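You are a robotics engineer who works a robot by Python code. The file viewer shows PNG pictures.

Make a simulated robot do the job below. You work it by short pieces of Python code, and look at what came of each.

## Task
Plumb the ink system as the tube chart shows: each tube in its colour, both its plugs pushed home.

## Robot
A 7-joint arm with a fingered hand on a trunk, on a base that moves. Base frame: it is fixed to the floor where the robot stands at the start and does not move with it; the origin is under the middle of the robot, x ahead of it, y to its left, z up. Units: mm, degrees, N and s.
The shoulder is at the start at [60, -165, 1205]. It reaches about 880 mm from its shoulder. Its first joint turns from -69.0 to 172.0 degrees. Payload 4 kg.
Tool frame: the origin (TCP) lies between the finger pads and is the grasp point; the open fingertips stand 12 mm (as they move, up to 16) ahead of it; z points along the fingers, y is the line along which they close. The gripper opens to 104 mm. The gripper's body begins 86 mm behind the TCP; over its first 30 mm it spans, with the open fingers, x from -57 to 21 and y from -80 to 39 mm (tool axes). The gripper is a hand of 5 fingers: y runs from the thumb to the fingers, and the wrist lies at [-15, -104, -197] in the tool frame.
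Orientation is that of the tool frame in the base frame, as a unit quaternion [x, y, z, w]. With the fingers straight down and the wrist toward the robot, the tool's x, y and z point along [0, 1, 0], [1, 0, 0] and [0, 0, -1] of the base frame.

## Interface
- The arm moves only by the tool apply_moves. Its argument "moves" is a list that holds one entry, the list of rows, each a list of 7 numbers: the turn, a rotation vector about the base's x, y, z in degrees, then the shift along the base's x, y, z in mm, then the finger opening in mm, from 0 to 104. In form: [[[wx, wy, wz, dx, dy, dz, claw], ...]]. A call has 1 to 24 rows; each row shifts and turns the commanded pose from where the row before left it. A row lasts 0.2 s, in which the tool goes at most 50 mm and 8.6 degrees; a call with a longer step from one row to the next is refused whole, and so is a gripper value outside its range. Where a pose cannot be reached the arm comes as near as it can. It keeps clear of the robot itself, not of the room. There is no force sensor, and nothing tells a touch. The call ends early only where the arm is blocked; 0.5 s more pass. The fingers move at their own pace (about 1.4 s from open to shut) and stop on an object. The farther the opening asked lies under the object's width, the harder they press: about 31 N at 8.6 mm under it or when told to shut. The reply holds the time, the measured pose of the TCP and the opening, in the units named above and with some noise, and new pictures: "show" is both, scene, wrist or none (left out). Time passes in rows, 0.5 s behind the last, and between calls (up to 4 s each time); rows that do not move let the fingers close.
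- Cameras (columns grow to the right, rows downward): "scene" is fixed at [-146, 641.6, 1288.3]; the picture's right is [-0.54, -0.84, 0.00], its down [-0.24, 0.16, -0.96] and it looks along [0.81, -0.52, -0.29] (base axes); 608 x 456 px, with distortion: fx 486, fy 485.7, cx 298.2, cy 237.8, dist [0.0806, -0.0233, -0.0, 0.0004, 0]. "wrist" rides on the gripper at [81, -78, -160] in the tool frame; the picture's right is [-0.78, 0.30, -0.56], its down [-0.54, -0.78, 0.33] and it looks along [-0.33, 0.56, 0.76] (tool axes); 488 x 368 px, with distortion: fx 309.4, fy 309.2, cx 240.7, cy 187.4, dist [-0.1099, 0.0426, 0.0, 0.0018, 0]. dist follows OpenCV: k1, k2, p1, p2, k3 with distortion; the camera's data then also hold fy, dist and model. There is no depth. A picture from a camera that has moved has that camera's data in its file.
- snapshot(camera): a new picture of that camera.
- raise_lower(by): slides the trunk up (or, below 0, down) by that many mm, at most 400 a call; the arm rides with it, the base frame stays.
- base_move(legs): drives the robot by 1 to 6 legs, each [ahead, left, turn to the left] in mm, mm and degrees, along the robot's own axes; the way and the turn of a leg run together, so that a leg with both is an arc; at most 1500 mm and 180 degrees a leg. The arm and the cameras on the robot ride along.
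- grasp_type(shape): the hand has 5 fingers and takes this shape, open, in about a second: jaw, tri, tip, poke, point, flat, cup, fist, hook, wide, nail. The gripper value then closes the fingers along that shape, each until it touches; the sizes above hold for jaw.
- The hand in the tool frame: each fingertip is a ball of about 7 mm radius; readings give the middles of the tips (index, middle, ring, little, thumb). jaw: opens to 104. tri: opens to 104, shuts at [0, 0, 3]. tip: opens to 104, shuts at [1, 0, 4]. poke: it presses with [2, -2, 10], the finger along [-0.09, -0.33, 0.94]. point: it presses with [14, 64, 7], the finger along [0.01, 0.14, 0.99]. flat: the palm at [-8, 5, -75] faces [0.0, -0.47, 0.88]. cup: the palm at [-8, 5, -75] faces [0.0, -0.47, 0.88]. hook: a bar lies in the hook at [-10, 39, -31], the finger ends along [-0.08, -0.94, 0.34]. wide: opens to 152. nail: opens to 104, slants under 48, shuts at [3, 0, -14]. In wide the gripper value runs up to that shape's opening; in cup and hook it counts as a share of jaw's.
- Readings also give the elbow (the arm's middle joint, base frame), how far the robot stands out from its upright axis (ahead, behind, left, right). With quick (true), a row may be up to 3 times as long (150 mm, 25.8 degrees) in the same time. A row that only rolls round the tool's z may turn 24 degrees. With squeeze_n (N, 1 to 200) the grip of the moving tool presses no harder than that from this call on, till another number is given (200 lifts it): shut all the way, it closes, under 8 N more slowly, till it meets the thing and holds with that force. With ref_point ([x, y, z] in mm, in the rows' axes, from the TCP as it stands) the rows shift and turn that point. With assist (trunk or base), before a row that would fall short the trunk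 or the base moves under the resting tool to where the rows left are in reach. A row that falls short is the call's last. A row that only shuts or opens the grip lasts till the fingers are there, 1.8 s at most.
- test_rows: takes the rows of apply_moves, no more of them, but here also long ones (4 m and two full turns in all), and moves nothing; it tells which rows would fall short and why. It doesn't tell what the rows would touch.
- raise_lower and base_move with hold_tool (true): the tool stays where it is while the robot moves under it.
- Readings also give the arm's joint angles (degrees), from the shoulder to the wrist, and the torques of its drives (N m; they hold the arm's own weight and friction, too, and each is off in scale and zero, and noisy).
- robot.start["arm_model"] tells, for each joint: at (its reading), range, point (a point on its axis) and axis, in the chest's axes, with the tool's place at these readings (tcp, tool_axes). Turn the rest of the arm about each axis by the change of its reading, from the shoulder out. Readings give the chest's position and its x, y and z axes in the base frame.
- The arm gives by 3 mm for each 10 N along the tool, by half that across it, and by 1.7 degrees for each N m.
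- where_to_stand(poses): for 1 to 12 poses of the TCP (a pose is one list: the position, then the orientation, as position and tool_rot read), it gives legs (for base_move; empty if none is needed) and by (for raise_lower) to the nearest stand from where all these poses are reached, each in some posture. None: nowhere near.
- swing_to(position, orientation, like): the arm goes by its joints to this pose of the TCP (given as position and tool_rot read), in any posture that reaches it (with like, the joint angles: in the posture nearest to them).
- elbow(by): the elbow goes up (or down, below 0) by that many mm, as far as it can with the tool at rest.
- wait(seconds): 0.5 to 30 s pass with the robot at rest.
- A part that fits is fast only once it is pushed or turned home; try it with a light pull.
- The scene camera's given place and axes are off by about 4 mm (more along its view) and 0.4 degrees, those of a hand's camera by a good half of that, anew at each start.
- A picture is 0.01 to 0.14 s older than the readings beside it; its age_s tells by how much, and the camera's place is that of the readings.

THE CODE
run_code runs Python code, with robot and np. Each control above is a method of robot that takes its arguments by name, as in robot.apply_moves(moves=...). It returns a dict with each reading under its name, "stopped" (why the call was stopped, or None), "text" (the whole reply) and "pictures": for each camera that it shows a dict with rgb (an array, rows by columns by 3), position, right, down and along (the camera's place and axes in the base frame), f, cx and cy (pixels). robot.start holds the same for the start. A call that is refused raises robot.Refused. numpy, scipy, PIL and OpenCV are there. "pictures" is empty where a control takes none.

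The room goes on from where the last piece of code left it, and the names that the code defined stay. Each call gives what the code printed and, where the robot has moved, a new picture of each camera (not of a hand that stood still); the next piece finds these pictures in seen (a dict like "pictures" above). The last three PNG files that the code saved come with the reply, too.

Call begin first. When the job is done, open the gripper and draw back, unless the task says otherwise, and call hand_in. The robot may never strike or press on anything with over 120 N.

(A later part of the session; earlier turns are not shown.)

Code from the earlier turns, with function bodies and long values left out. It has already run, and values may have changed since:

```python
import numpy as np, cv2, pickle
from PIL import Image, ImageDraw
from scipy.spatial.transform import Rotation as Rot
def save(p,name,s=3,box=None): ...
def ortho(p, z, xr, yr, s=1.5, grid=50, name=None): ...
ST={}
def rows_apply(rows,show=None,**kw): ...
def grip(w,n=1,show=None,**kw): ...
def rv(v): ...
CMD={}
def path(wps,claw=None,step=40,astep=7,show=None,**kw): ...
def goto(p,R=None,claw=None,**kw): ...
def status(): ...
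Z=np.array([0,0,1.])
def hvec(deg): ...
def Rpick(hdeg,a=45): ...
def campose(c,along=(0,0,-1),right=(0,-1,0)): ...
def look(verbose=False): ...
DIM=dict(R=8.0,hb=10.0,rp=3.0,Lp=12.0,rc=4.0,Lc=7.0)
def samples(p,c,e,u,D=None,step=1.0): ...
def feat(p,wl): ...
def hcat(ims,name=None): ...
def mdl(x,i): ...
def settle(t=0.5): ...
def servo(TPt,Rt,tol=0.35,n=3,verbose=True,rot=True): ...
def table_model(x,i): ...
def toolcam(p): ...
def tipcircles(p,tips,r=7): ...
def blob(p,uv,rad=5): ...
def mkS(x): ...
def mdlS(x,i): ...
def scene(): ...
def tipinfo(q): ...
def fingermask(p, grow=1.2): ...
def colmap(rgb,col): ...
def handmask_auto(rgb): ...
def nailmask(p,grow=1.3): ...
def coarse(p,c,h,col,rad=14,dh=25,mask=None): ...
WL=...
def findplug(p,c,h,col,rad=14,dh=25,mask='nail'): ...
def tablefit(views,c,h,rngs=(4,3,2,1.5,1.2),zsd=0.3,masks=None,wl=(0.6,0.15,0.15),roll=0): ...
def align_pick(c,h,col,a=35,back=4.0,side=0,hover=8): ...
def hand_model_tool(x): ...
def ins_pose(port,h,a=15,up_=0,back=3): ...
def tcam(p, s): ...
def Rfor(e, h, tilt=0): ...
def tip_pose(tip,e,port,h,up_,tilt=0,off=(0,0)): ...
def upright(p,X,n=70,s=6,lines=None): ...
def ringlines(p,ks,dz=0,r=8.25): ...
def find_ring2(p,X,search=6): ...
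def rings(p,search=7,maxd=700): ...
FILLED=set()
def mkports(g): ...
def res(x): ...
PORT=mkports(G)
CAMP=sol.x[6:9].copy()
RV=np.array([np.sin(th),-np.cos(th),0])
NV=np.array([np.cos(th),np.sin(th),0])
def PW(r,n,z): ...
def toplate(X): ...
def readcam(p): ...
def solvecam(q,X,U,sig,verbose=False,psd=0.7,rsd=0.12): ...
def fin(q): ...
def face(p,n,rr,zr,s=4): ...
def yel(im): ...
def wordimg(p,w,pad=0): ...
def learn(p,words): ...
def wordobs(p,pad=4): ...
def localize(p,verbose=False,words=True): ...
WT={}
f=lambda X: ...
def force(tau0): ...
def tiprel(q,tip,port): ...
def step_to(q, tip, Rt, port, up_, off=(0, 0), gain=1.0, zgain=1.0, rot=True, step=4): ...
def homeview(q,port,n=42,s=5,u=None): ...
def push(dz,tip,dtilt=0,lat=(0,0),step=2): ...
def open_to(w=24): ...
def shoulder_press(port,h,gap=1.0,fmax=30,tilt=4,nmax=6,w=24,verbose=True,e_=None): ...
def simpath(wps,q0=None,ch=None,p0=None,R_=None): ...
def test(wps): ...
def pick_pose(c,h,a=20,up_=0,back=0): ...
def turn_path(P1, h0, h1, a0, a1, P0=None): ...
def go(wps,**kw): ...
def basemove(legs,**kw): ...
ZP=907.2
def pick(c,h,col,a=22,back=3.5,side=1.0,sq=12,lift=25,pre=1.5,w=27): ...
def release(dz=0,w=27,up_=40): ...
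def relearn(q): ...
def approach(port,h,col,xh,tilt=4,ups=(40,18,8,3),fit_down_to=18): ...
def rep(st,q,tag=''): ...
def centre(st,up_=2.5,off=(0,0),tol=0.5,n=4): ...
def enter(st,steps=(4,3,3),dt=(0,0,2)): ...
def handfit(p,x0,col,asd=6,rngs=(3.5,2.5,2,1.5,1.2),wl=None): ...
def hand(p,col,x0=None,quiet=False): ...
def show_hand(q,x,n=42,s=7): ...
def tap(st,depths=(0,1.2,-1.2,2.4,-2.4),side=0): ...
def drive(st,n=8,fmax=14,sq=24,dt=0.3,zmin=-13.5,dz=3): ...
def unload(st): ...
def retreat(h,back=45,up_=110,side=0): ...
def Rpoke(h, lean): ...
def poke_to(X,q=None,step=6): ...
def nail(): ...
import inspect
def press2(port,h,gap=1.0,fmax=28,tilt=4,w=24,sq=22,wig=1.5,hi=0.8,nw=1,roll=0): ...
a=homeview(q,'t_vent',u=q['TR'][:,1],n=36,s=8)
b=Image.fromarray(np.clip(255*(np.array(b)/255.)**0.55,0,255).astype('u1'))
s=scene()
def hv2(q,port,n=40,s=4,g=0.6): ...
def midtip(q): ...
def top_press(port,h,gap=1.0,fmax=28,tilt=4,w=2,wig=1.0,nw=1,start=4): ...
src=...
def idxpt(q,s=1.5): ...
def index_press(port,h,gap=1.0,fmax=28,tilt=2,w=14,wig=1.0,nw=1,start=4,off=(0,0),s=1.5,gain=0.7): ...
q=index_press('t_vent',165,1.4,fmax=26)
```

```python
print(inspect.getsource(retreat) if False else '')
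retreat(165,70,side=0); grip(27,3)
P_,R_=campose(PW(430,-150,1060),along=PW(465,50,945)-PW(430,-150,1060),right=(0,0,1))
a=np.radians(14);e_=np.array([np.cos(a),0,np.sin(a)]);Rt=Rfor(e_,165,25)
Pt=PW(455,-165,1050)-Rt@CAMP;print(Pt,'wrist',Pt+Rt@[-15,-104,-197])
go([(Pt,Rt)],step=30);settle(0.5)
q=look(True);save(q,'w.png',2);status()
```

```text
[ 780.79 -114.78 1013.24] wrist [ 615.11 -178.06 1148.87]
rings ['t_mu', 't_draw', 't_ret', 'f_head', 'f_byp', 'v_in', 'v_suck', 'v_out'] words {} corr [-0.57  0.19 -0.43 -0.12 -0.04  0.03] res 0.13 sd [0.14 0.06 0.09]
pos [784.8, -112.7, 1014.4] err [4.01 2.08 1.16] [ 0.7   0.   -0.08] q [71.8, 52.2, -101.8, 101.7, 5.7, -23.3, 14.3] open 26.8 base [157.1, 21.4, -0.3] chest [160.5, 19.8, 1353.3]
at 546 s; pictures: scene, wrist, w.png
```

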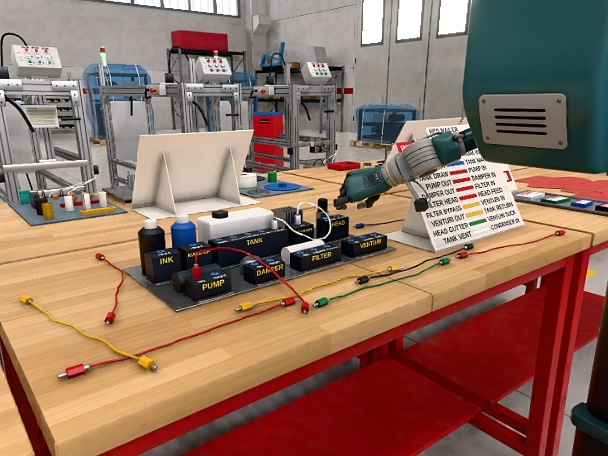

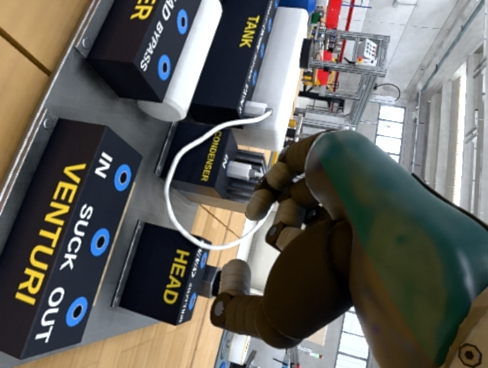

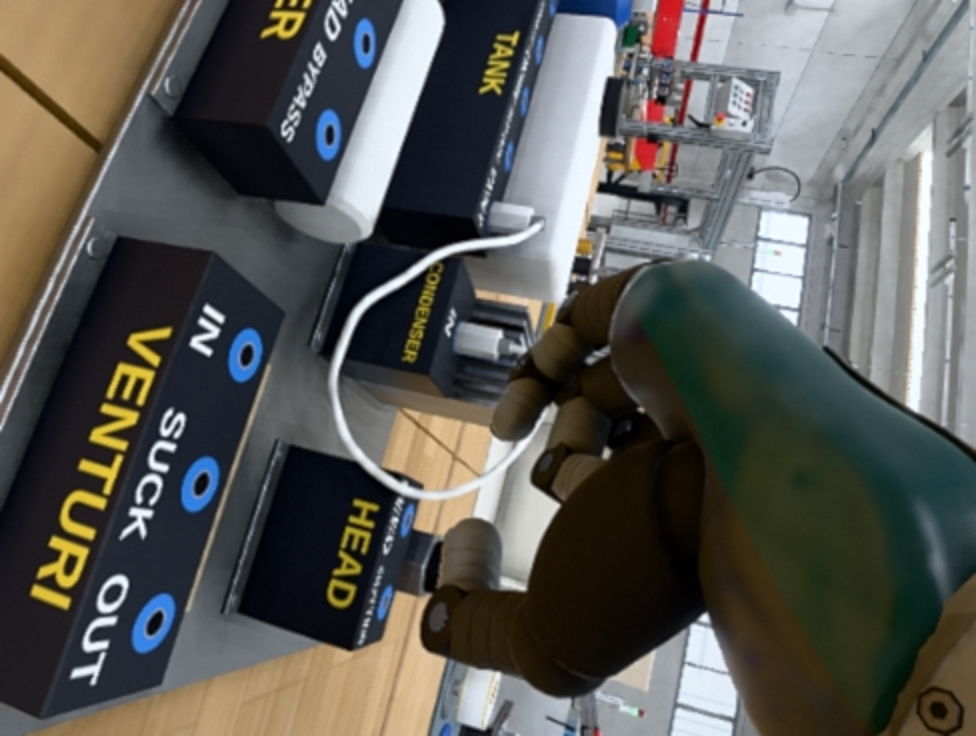

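```python
learn(q,['VENTURI','HEAD'])
hcat([Image.fromarray(WT[w][2]) for w in ('VENTURI','HEAD')],'words.png')
P0=np.array([700,-40,1060.])
wps=[(P0,Rpick(165,22))]
Ph,Rh=pick_pose([611,-105],275,22,60)
wps+=turn_path(Ph+Z*50,165,275,22,22,P0)+[(Ph,Rh)]
print(simpath(wps));print(test(wps))
go(wps,step=35,astep=8);settle(0.5)
q=look(True);save(q,'w.png',2);status()
ortho(q,ZP,(520,700),(-260,0),3,20,'o.png')
```

```text
learnt VENTURI 0.77 mm/px
learnt HEAD 0.99 mm/px
(True, array([  83.,   16., -121.,   73.,  110.,  -96., -125.]), 3, 'elbow z', 1304)
every row is in reach
pos [612.7, -104.6, 953.7] err [1.25 3.24 1.09] [-0.11  0.   -0.3 ] q [79.9, 17.3, -116.0, 72.0, 106.3, -98.4, -123.6] open 26.8 base [157.1, 21.4, -0.3] chest [161.2, 21.3, 1362.4]
at 554 s; pictures: scene, wrist, words.png, w.png, o.png
```

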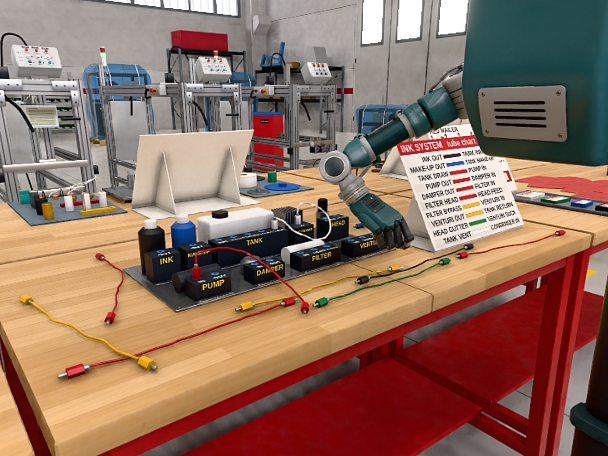

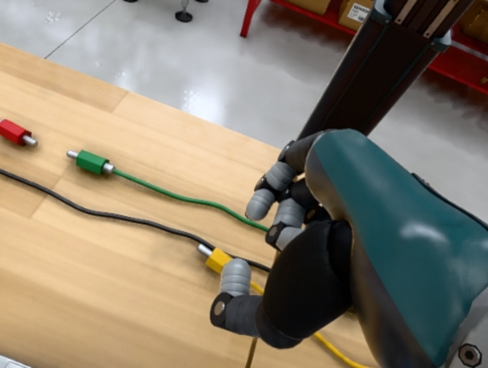

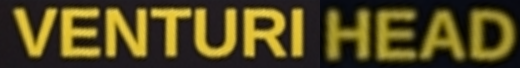

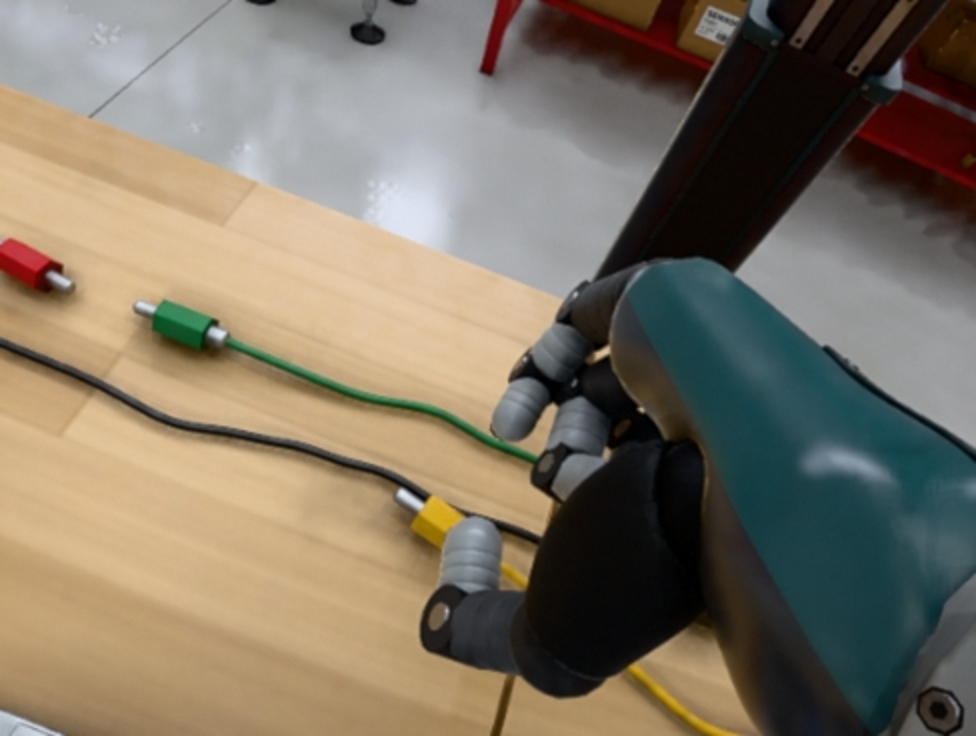

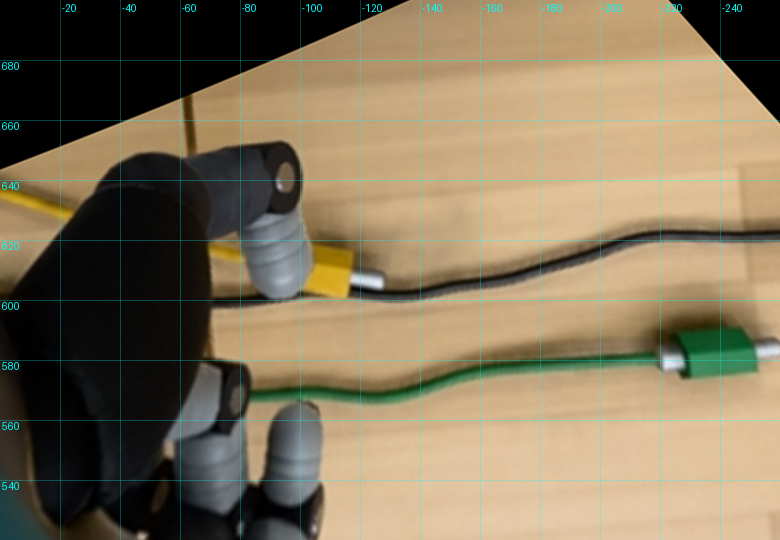

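```python
c=np.array([610,-106,ZP]);h=262
Ph,Rh=pick_pose(c,h,22,20,3.5)
go([(Ph,Rh)],step=15);settle(0.5)
xh,ih,h=pick(c,h,'yellow',a=22)
q=look();save(q,'w.png',2);status()
```

```text
plug [ 611.69 -105.18  907.19  260.24    0.01   -0.13] coarse [ 611.98 -105.65] 257 score 0.54 n 130 med 0.16 rings 0
 plug [ 611.56 -106.    907.19  259.4    -0.01   -0.14] coarse [ 611.2  -105.87] 260.24319683833977 score 0.65 n 141 med 0.14 rings 0
 down: e [-0.22 -1.44 -1.19] F [ 0.4  -0.88  4.3 ]
 shut: open 13.1 idx [  2.7  13.1 -13.8] thb [  3.3 -12.4 -16.2] dist 25.6
 lifted: open 12.1 idx [  2.9  13.8 -13.3] thb [  2.6 -12.5 -17. ] dist 26.6
 hand: c [ 6.77  1.47 -9.36] ang [22.61 -8.22 -0.76] s 1.009 tip [27.64 -1.79 -0.67] near [  2.01 -10.8 ] ymid 0.7 n 139 med 0.13 cost 26
pos [610.6, -103.7, 917.4] err [0.93 3.98 1.56] [-0.01 -0.04 -0.31] q [73.6, 17.4, -112.2, 62.8, 108.7, -95.8, -117.7] open 12.1 base [157.1, 21.4, -0.3] chest [161.3, 21.2, 1362.4]
at 561 s; pictures: scene, wrist, pick.png, w.png
```

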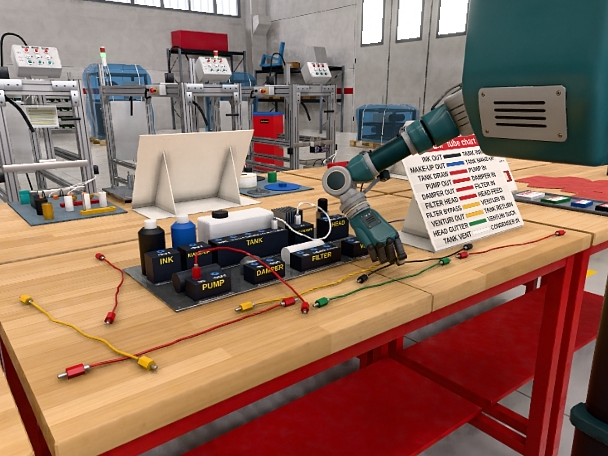

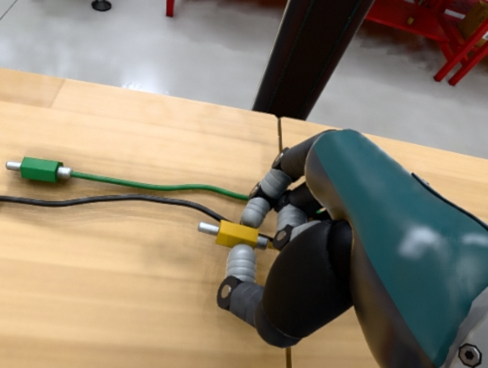

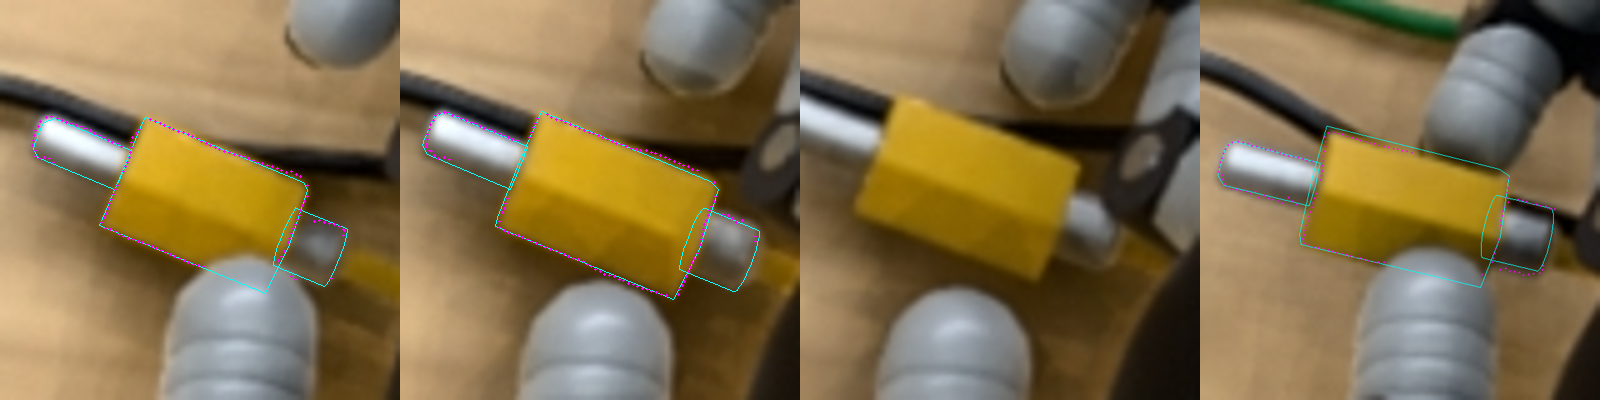

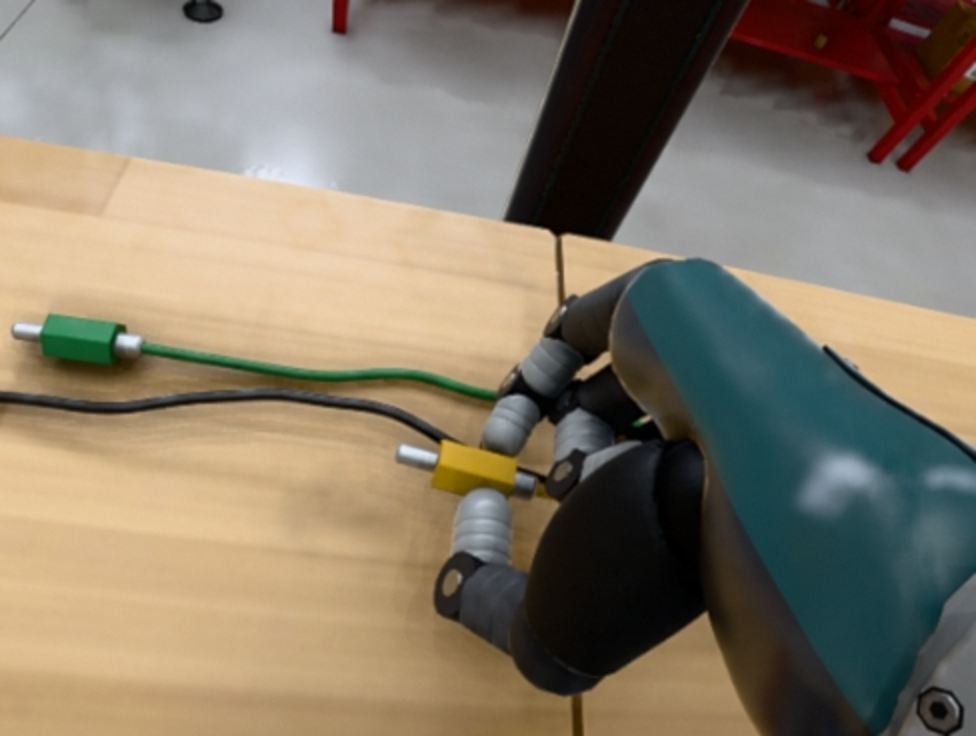

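```python
s=scene(); save(s,'s.png',8,(320,225,460,305)); save(q,'w.png',8,(180,190,300,270))
```

```text
at 561 s; pictures: s.png, w.png
```

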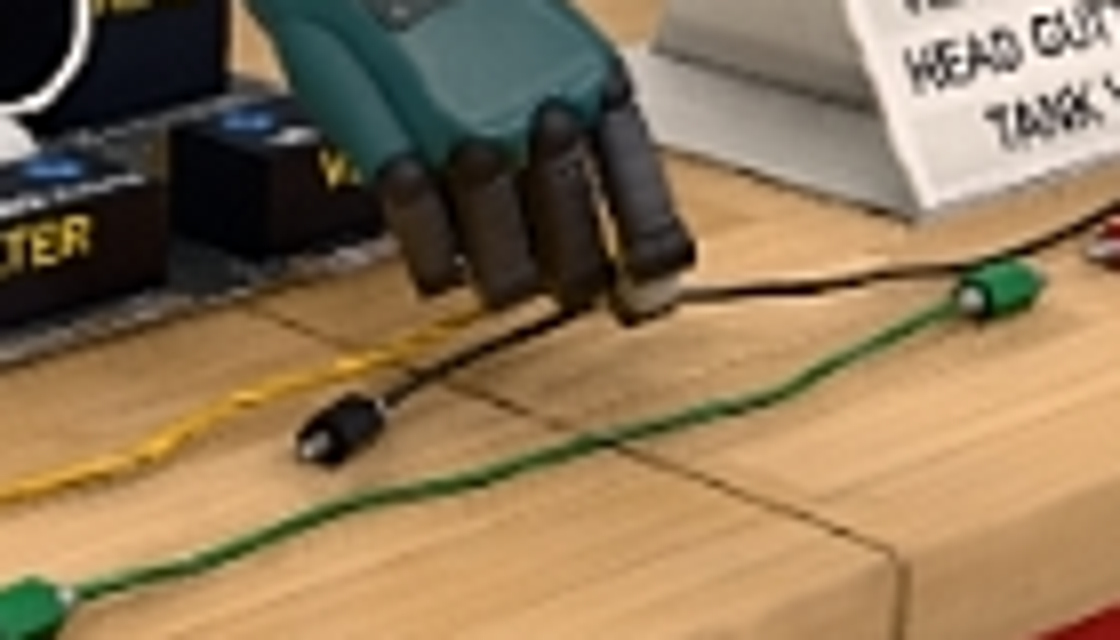

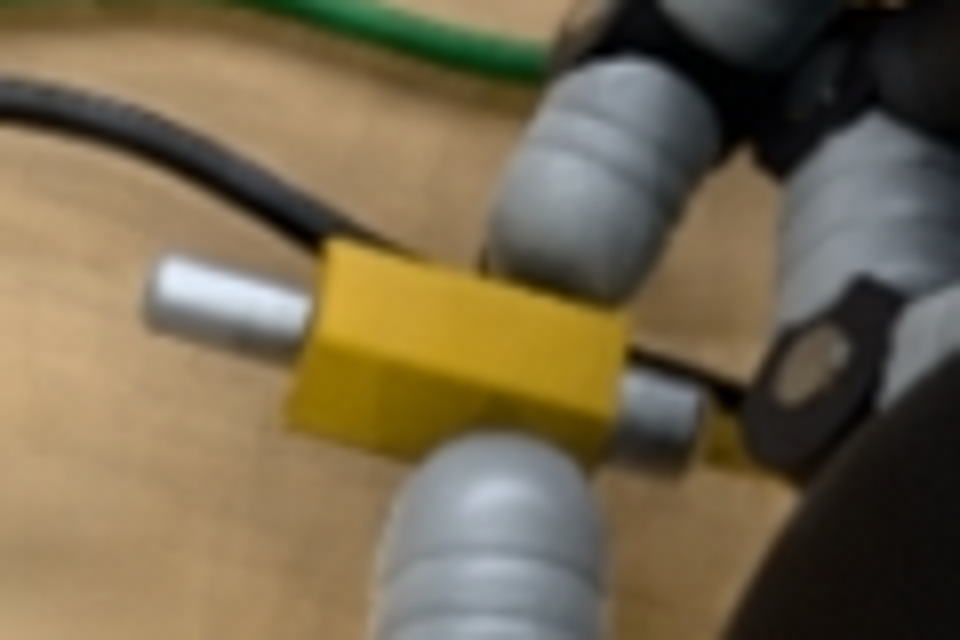

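```python
goto(CMD['p']-Z*23,step=6);rows_apply([[0]*6+[x] for x in (10,16,22,27,27)])
goto(CMD['p']+Z*5.5,step=3);settle(0.5);q=look();print(idxpt(q,0),tipinfo(q));save(q,'w0.png',2)
yw=np.cross(hvec(h),Z)
goto(CMD['p']-yw*38,step=6);q=look();print(idxpt(q,0));save(q,'w1.png',2)
goto(CMD['p']+yw*6,step=6);goto(CMD['p']+Z*14,step=8);settle(0.5);q=look();save(q,'w2.png',2)
c,h,info=findplug(q,np.array([611.5,-106,ZP])-yw*32,h,'yellow',rad=16,dh=35)
```

```text
[591.32 -96.28 912.91] open 27.3 idx [  1.9  21.2 -13.6] thb [  1.8 -21.7 -14.4] dist 42.9
[ 627.96 -103.37  911.27]
 plug [ 643.23 -106.71  907.17  276.36   -0.02    0.1 ] coarse [ 643.09 -106.09] 276.40125735698746 score 0.52 n 116 med 0.16 rings 0
at 569 s; pictures: scene, wrist, w0.png, w1.png, w2.png
```

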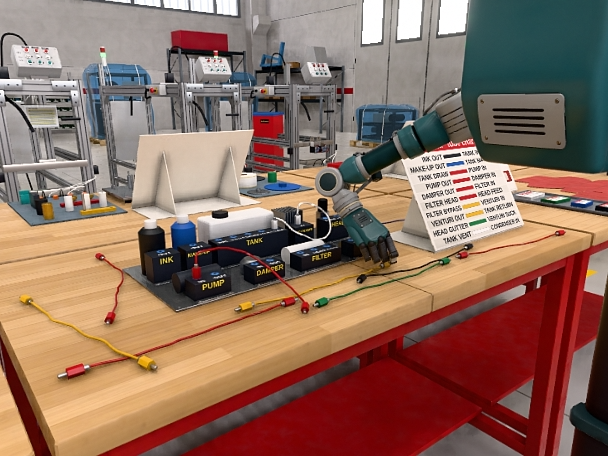

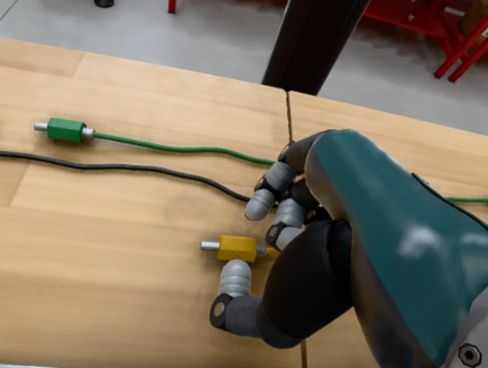

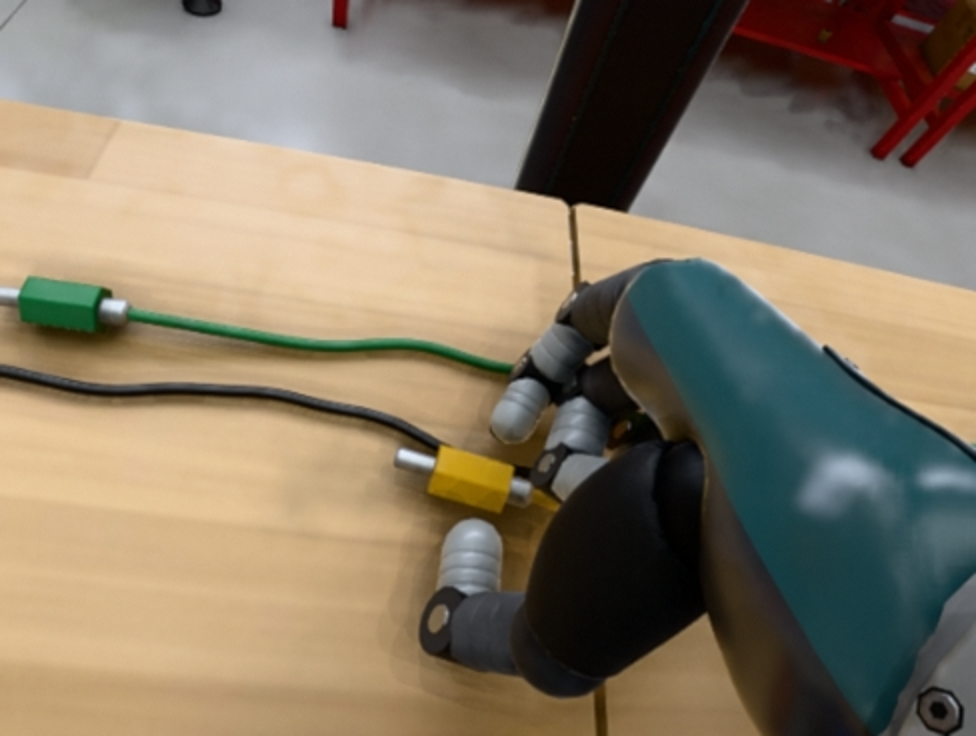

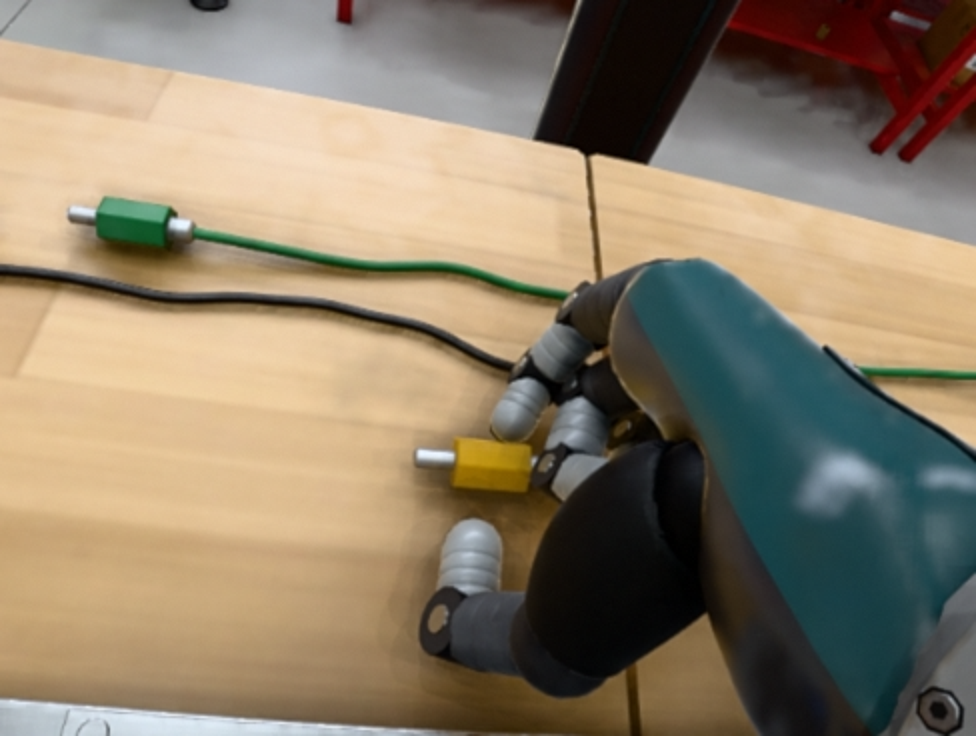

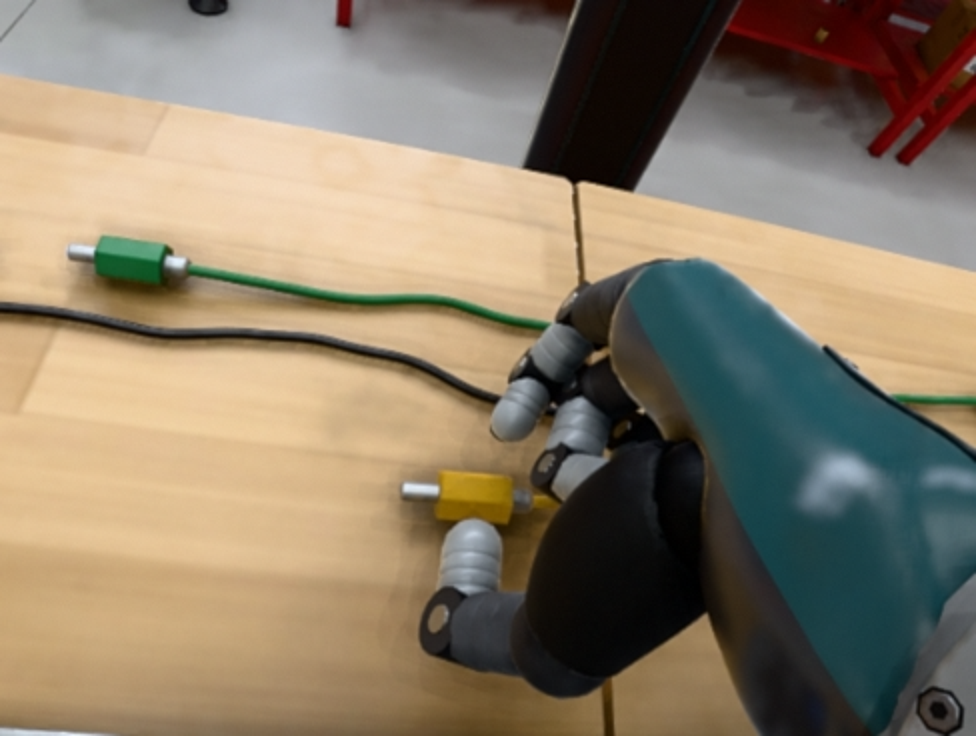

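```python
xh,ih,h=pick(c,h,'yellow',a=22);status()
```

```text
plug [ 643.23 -106.61  907.14  276.33   -0.03   -0.07] coarse [ 643.75 -106.  ] 275.3592050735277 score 0.52 n 119 med 0.18 rings 0
 plug [ 642.85 -108.86  907.19  276.12   -0.06   -0.13] coarse [ 642.96 -108.75] 276.3283036856407 score 0.63 n 134 med 0.11 rings 0
 down: e [ 1.09 -2.13 -1.39] F [1.06 0.42 6.83]
 shut: open 13.2 idx [  3.7  13.2 -15.2] thb [  2.7 -11.7 -16.6] dist 25.0
 lifted: open 11.2 idx [  2.6  12.6 -14. ] thb [  2.7 -13.  -14.8] dist 25.6
 hand: c [ 5.62 -0.05 -9.93] ang [20.36  0.01  4.68] s 0.990 tip [26.63 -0.05 -2.13] near [ -0.05 -10.79] ymid -0.2 n 125 med 0.10 cost 19
pos [639.9, -107.8, 915.7] err [ 0.52  2.86 -1.17] [ 0.14  0.26 -0.67] q [74.3, 13.3, -113.3, 59.3, 101.5, -100.1, -131.5] open 11.2 base [157.2, 21.4, -0.3] chest [161.5, 21.2, 1356.8]
at 575 s; pictures: scene, wrist, pick.png
```

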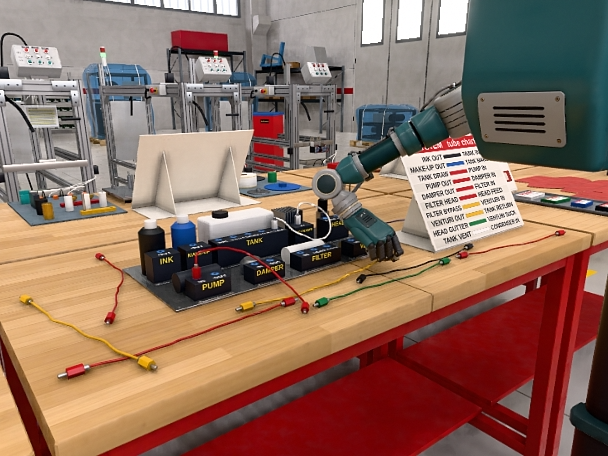

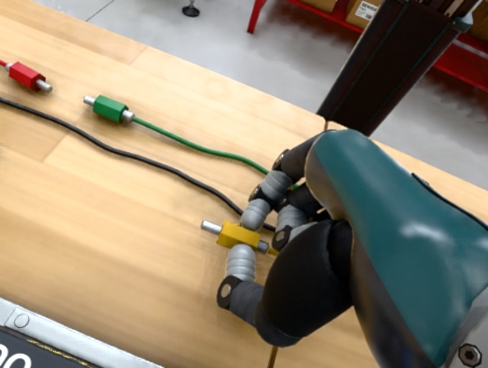

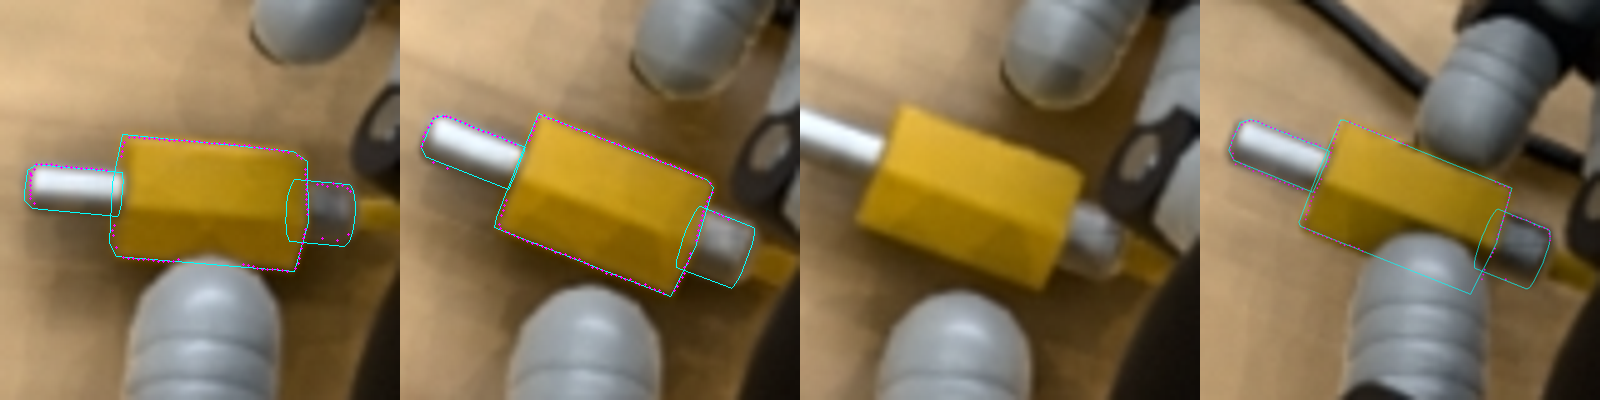

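```python
grip(0,2,squeeze_n=18)
e=ih['e'];hI=160;port='v_out'
P0=CMD['p']+Z*50
wps=[(P0,CMD['R'])]+turn_path([620,-110,1000],h,hI,22,22,P0)
Rt=Rfor(e,hI,12);Pt=PORT[port]+hvec(hI)*95;Pt[2]=1020
wps+=[(np.array([620,-150,1020.]),Rt),(np.array([620,-215,1000.]),Rt),(Pt,Rt)]
print(simpath(wps));print(test(wps))
go(wps,step=25,astep=6)
q=look(True);xh,ih=hand(q,'yellow',xh);show_hand(q,xh).save('h.png');status()
s=scene(); save(s,'s.png',4,(220,140,500,340))
```

```text
(True, array([ 56.,  65., -96., 123., -20., -40.,  24.]), 12, 'elbow z', 1266)
every row is in reach
rings ['t_mu', 't_ret', 'f_in', 'f_head', 'f_byp', 'v_in', 'v_suck', 'v_out'] words {} corr [ 0.83 -0.83  0.76  0.11  0.01 -0.14] res 0.2 sd [0.3  0.15 0.15]
 hand: c [ 6.81 -1.11 -9.57] ang [15.6   5.03  4.69] s 1.009 tip [28.72  0.9  -3.45] near [ -1.43 -10.55] ymid -0.5 n 89 med 0.14 cost 29
pos [672.0, -137.5, 1017.4] err [-0.61  3.86 -2.6 ] [ 0.46 -0.1   0.27] q [57.3, 65.1, -97.1, 123.9, -19.7, -40.5, 25.2] open 9.7 base [157.1, 21.4, -0.3] chest [161.2, 20.6, 1352.6]
at 586 s; pictures: scene, wrist, h.png, s.png
```

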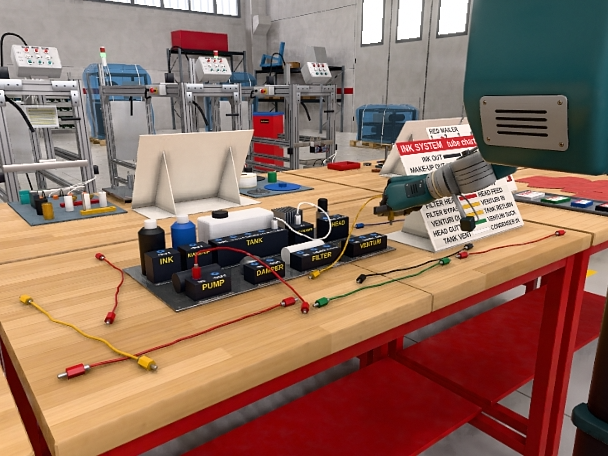

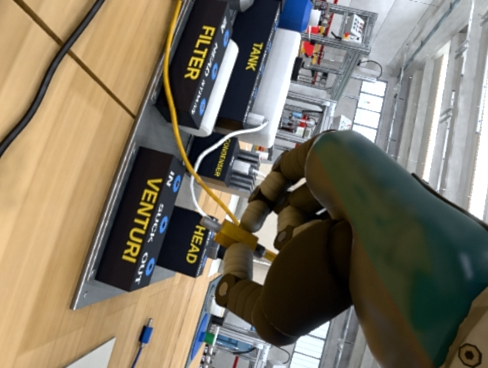

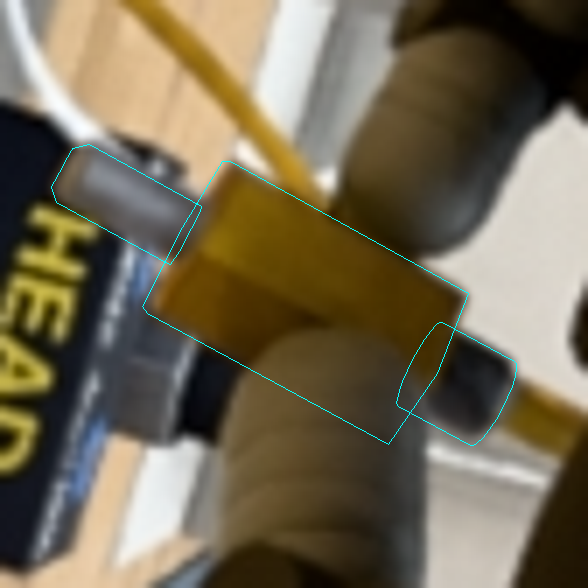

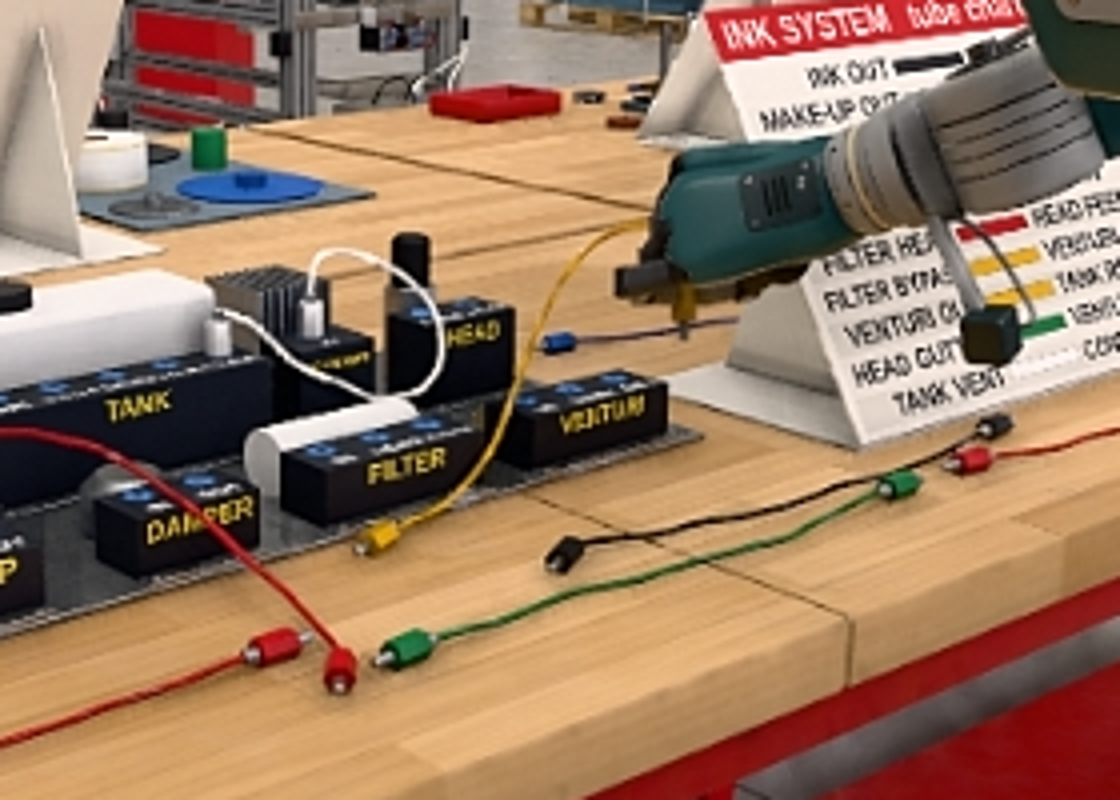

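```python
st=approach('v_out',160,'yellow',xh,tilt=4,ups=(32,8),fit_down_to=8)
save(st['q'],'w.png',2); s=scene(); save(s,'s.png',4,(220,140,500,340))
```

```text
relearnt VENTURI 0.57 cc 0.990
 hand: c [ 6.17 -0.81 -9.76] ang [13.83  2.95  1.46] s 0.970 tip [27.47  0.32 -4.52] near [ -0.96 -10.47] ymid 0.2 n 98 med 0.08 cost 18
 up 32 tip [ 0.7   2.36 34.72] nr 3 nw 9 corr [ 0.29 -1.06  0.38] sd [0.14 0.07 0.06] cam [ 500.68 -176.86  984.37]
 hand: c [ 5.93 -0.79 -9.76] ang [15.03  3.36  0.07] s 0.959 tip [26.86  0.48 -4.14] near [ -0.95 -10.47] ymid 0.2 n 101 med 0.08 cost 18
 up 8 tip [1.44 1.46 8.59] nr 0 nw 7 corr [-1.06 -1.11 -0.71] sd [0.23 0.1  0.08] cam [ 502.49 -178.52  949.72]
at 592 s; pictures: scene, wrist, app.png, w.png, s.png
```

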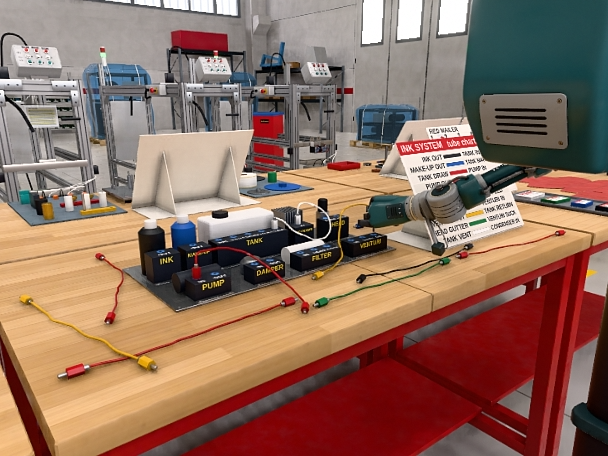

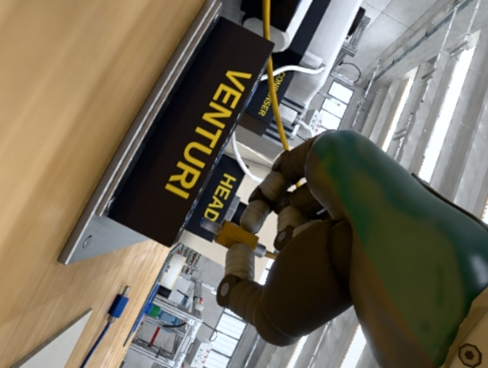

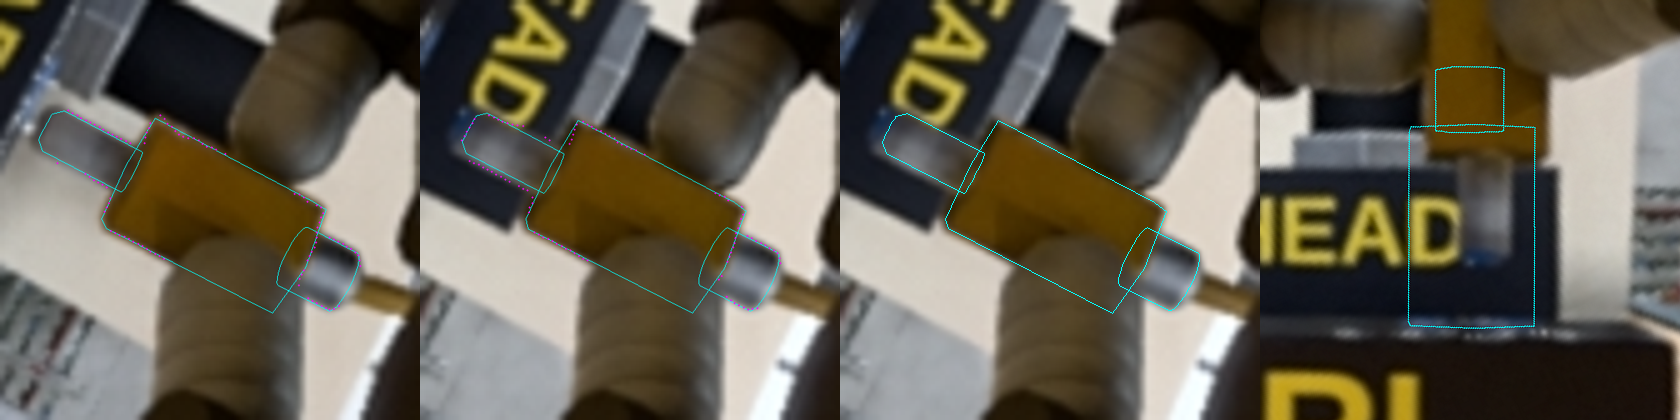

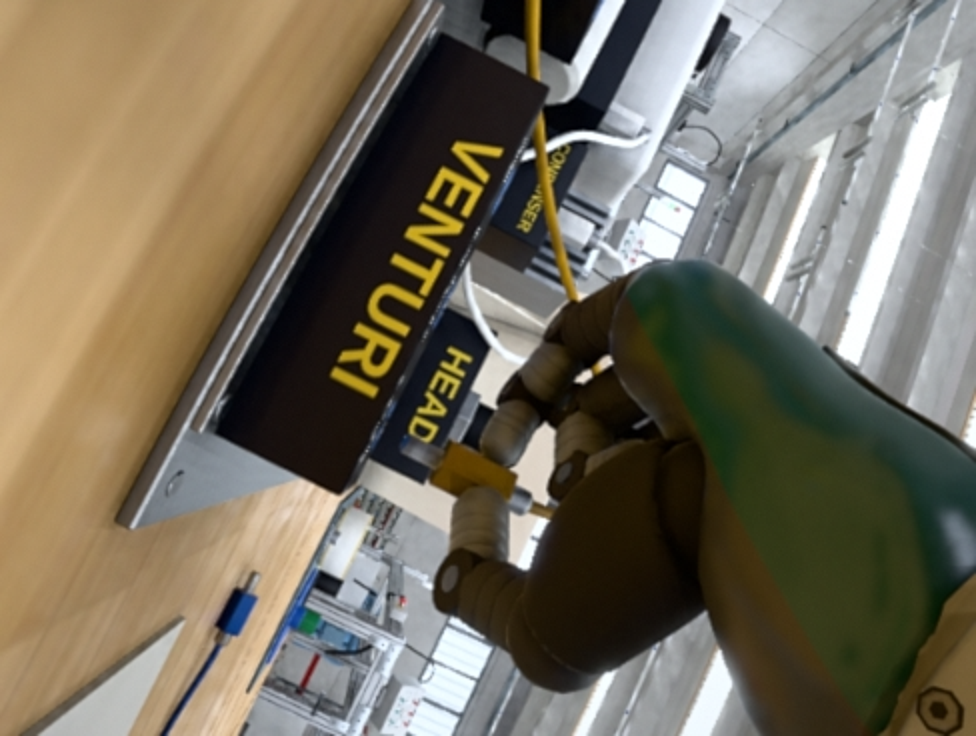

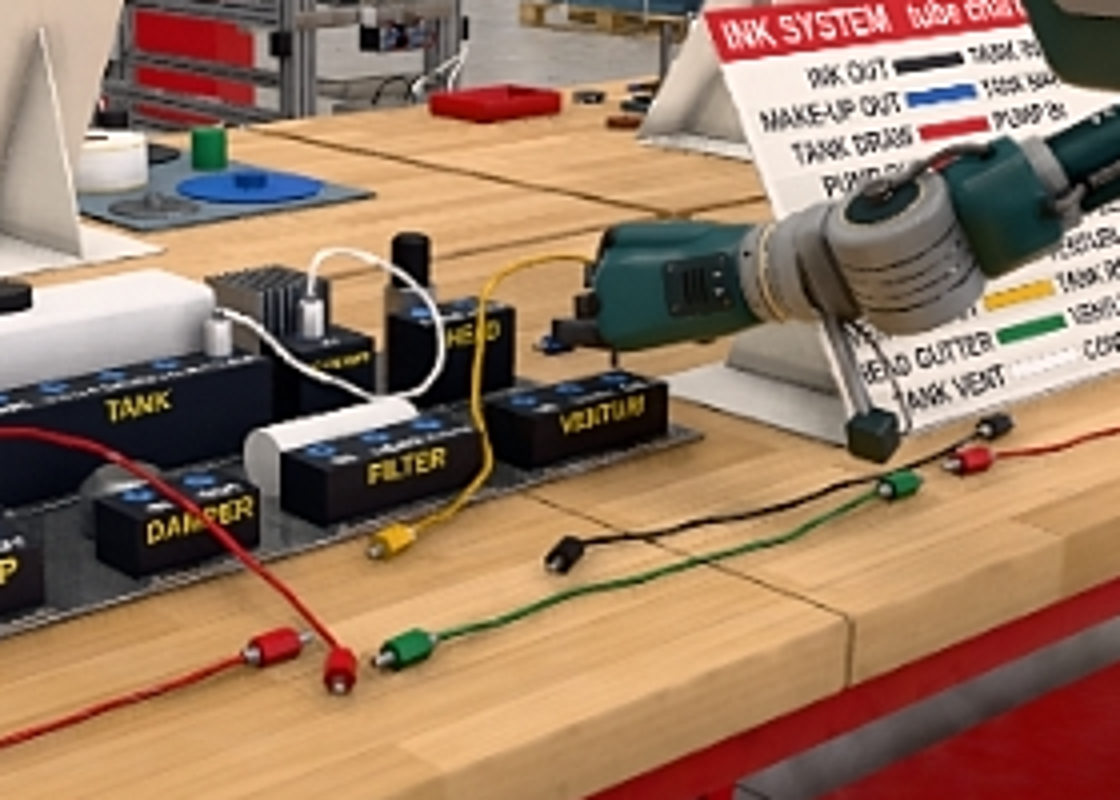

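```python
q=st['q'];ims=[]
for wl in ((0.15,0.15,0.15),(0.4,0.15,0.15),(0.7,0.15,0.15)):
    x,info=handfit(q,list(st['xh'][:6]),'yellow',wl=wl);print(x,info['tip'],info['n'],info['med']);ims.append(info['ims'][0])
hcat(ims,'h.png')
```

```text
[ 5.93 -0.79 -9.76 15.08  3.38  0.09  0.96] [26.86  0.49 -4.12] 101 0.08509660280294887
[ 6.08 -0.83 -9.74 14.73  2.86 -1.03  0.97] [27.25  0.26 -4.18] 102 0.07170951630319233
[ 6.15 -0.74 -9.73 14.47  2.8  -2.95  0.97] [27.44  0.33 -4.24] 108 0.0731641889422188
at 592 s; pictures: h.png
```

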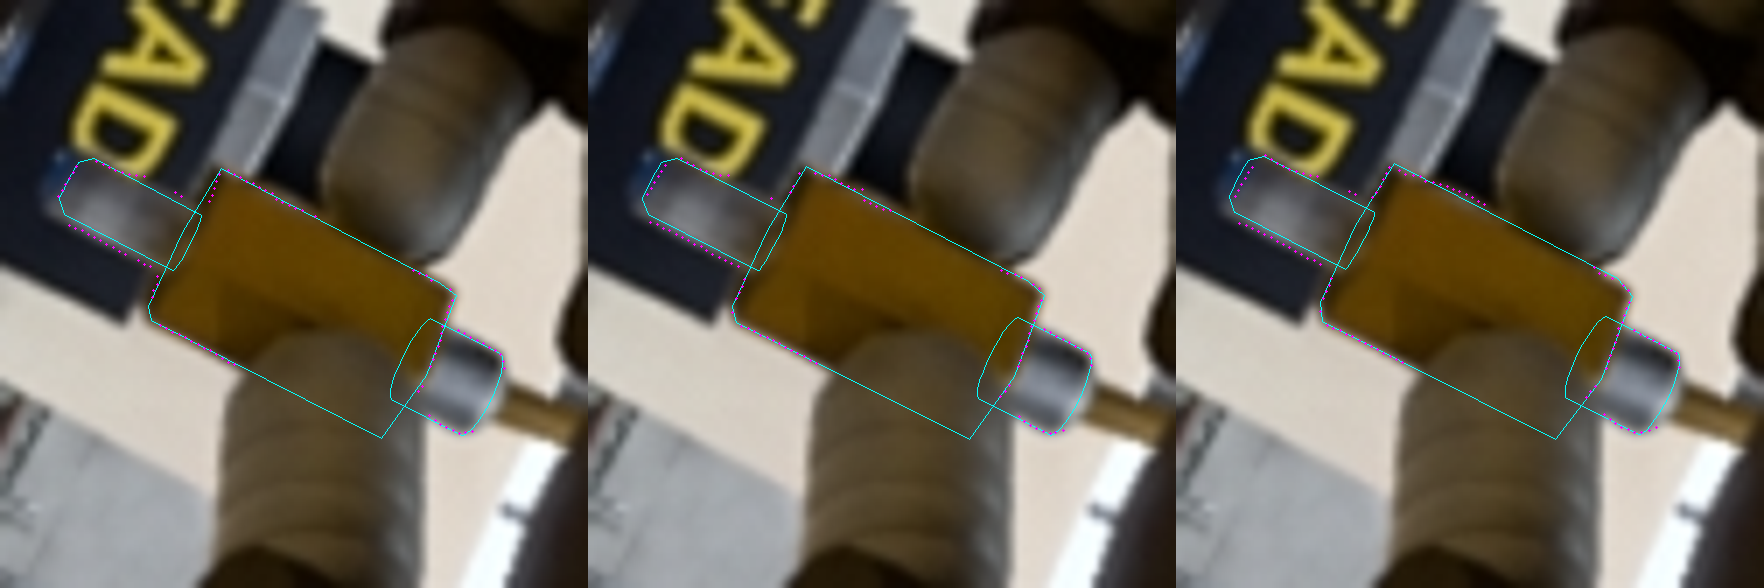

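```python
WL['yellow']=(0.35,0.15,0.15)
x,info=handfit(q,list(st['xh'][:6]),'yellow');st['xh']=x;st['tip']=info['tip']+info['e']*0.9;st['e']=info['e']
ok=tap(st);print(ok)
if ok: drive(st)
```

```text
centre tip [ 0.44 -0.49  2.03] F [-0. -0. -0.] nw 7 nr 0 cam z 944.2 dist 24.3
  centre tip [ 0.44 -0.51  2.05] F [-0. -0. -0.] nw 7 nr 0 cam z 944.3 dist 24.3
  centre tip [-0.39  0.27  2.13] F [-0. -0. -0.] nw 7 nr 0 cam z 944.4 dist 24.3
  centre tip [-0.41 -0.36  2.27] F [-0. -0. -0.] nw 7 nr 0 cam z 944.5 dist 25.0
  tap 0.0 tip [-1.02 -0.06 -2.48] F [-0.13 -0.61  1.7 ] nw 7 nr 0 cam z 939.6 dist 24.0
True
  push tip [-0.46 -0.2  -4.75] F [-0.94 -0.63  4.42] nw 7 nr 0 cam z 937.5 dist 23.8
  push tip [ 0.03 -0.33 -6.43] F [-2.43 -0.86  6.6 ] nw 7 nr 0 cam z 936.6 dist 23.8
  push tip [-0.11 -0.43 -7.07] F [-1.41 -0.76  8.72] nw 7 nr 0 cam z 935.6 dist 23.8
  push tip [-0.84 -0.44 -8.57] F [-3.73 -1.43 12.5 ] nw 7 nr 0 cam z 936.3 dist 22.6
  push tip [-1.   -0.57 -9.76] F [-3.33 -1.37 15.27] nw 7 nr 0 cam z 934.7 dist 23.3
at 601 s; pictures: scene, wrist, ent.png, drv.png
```

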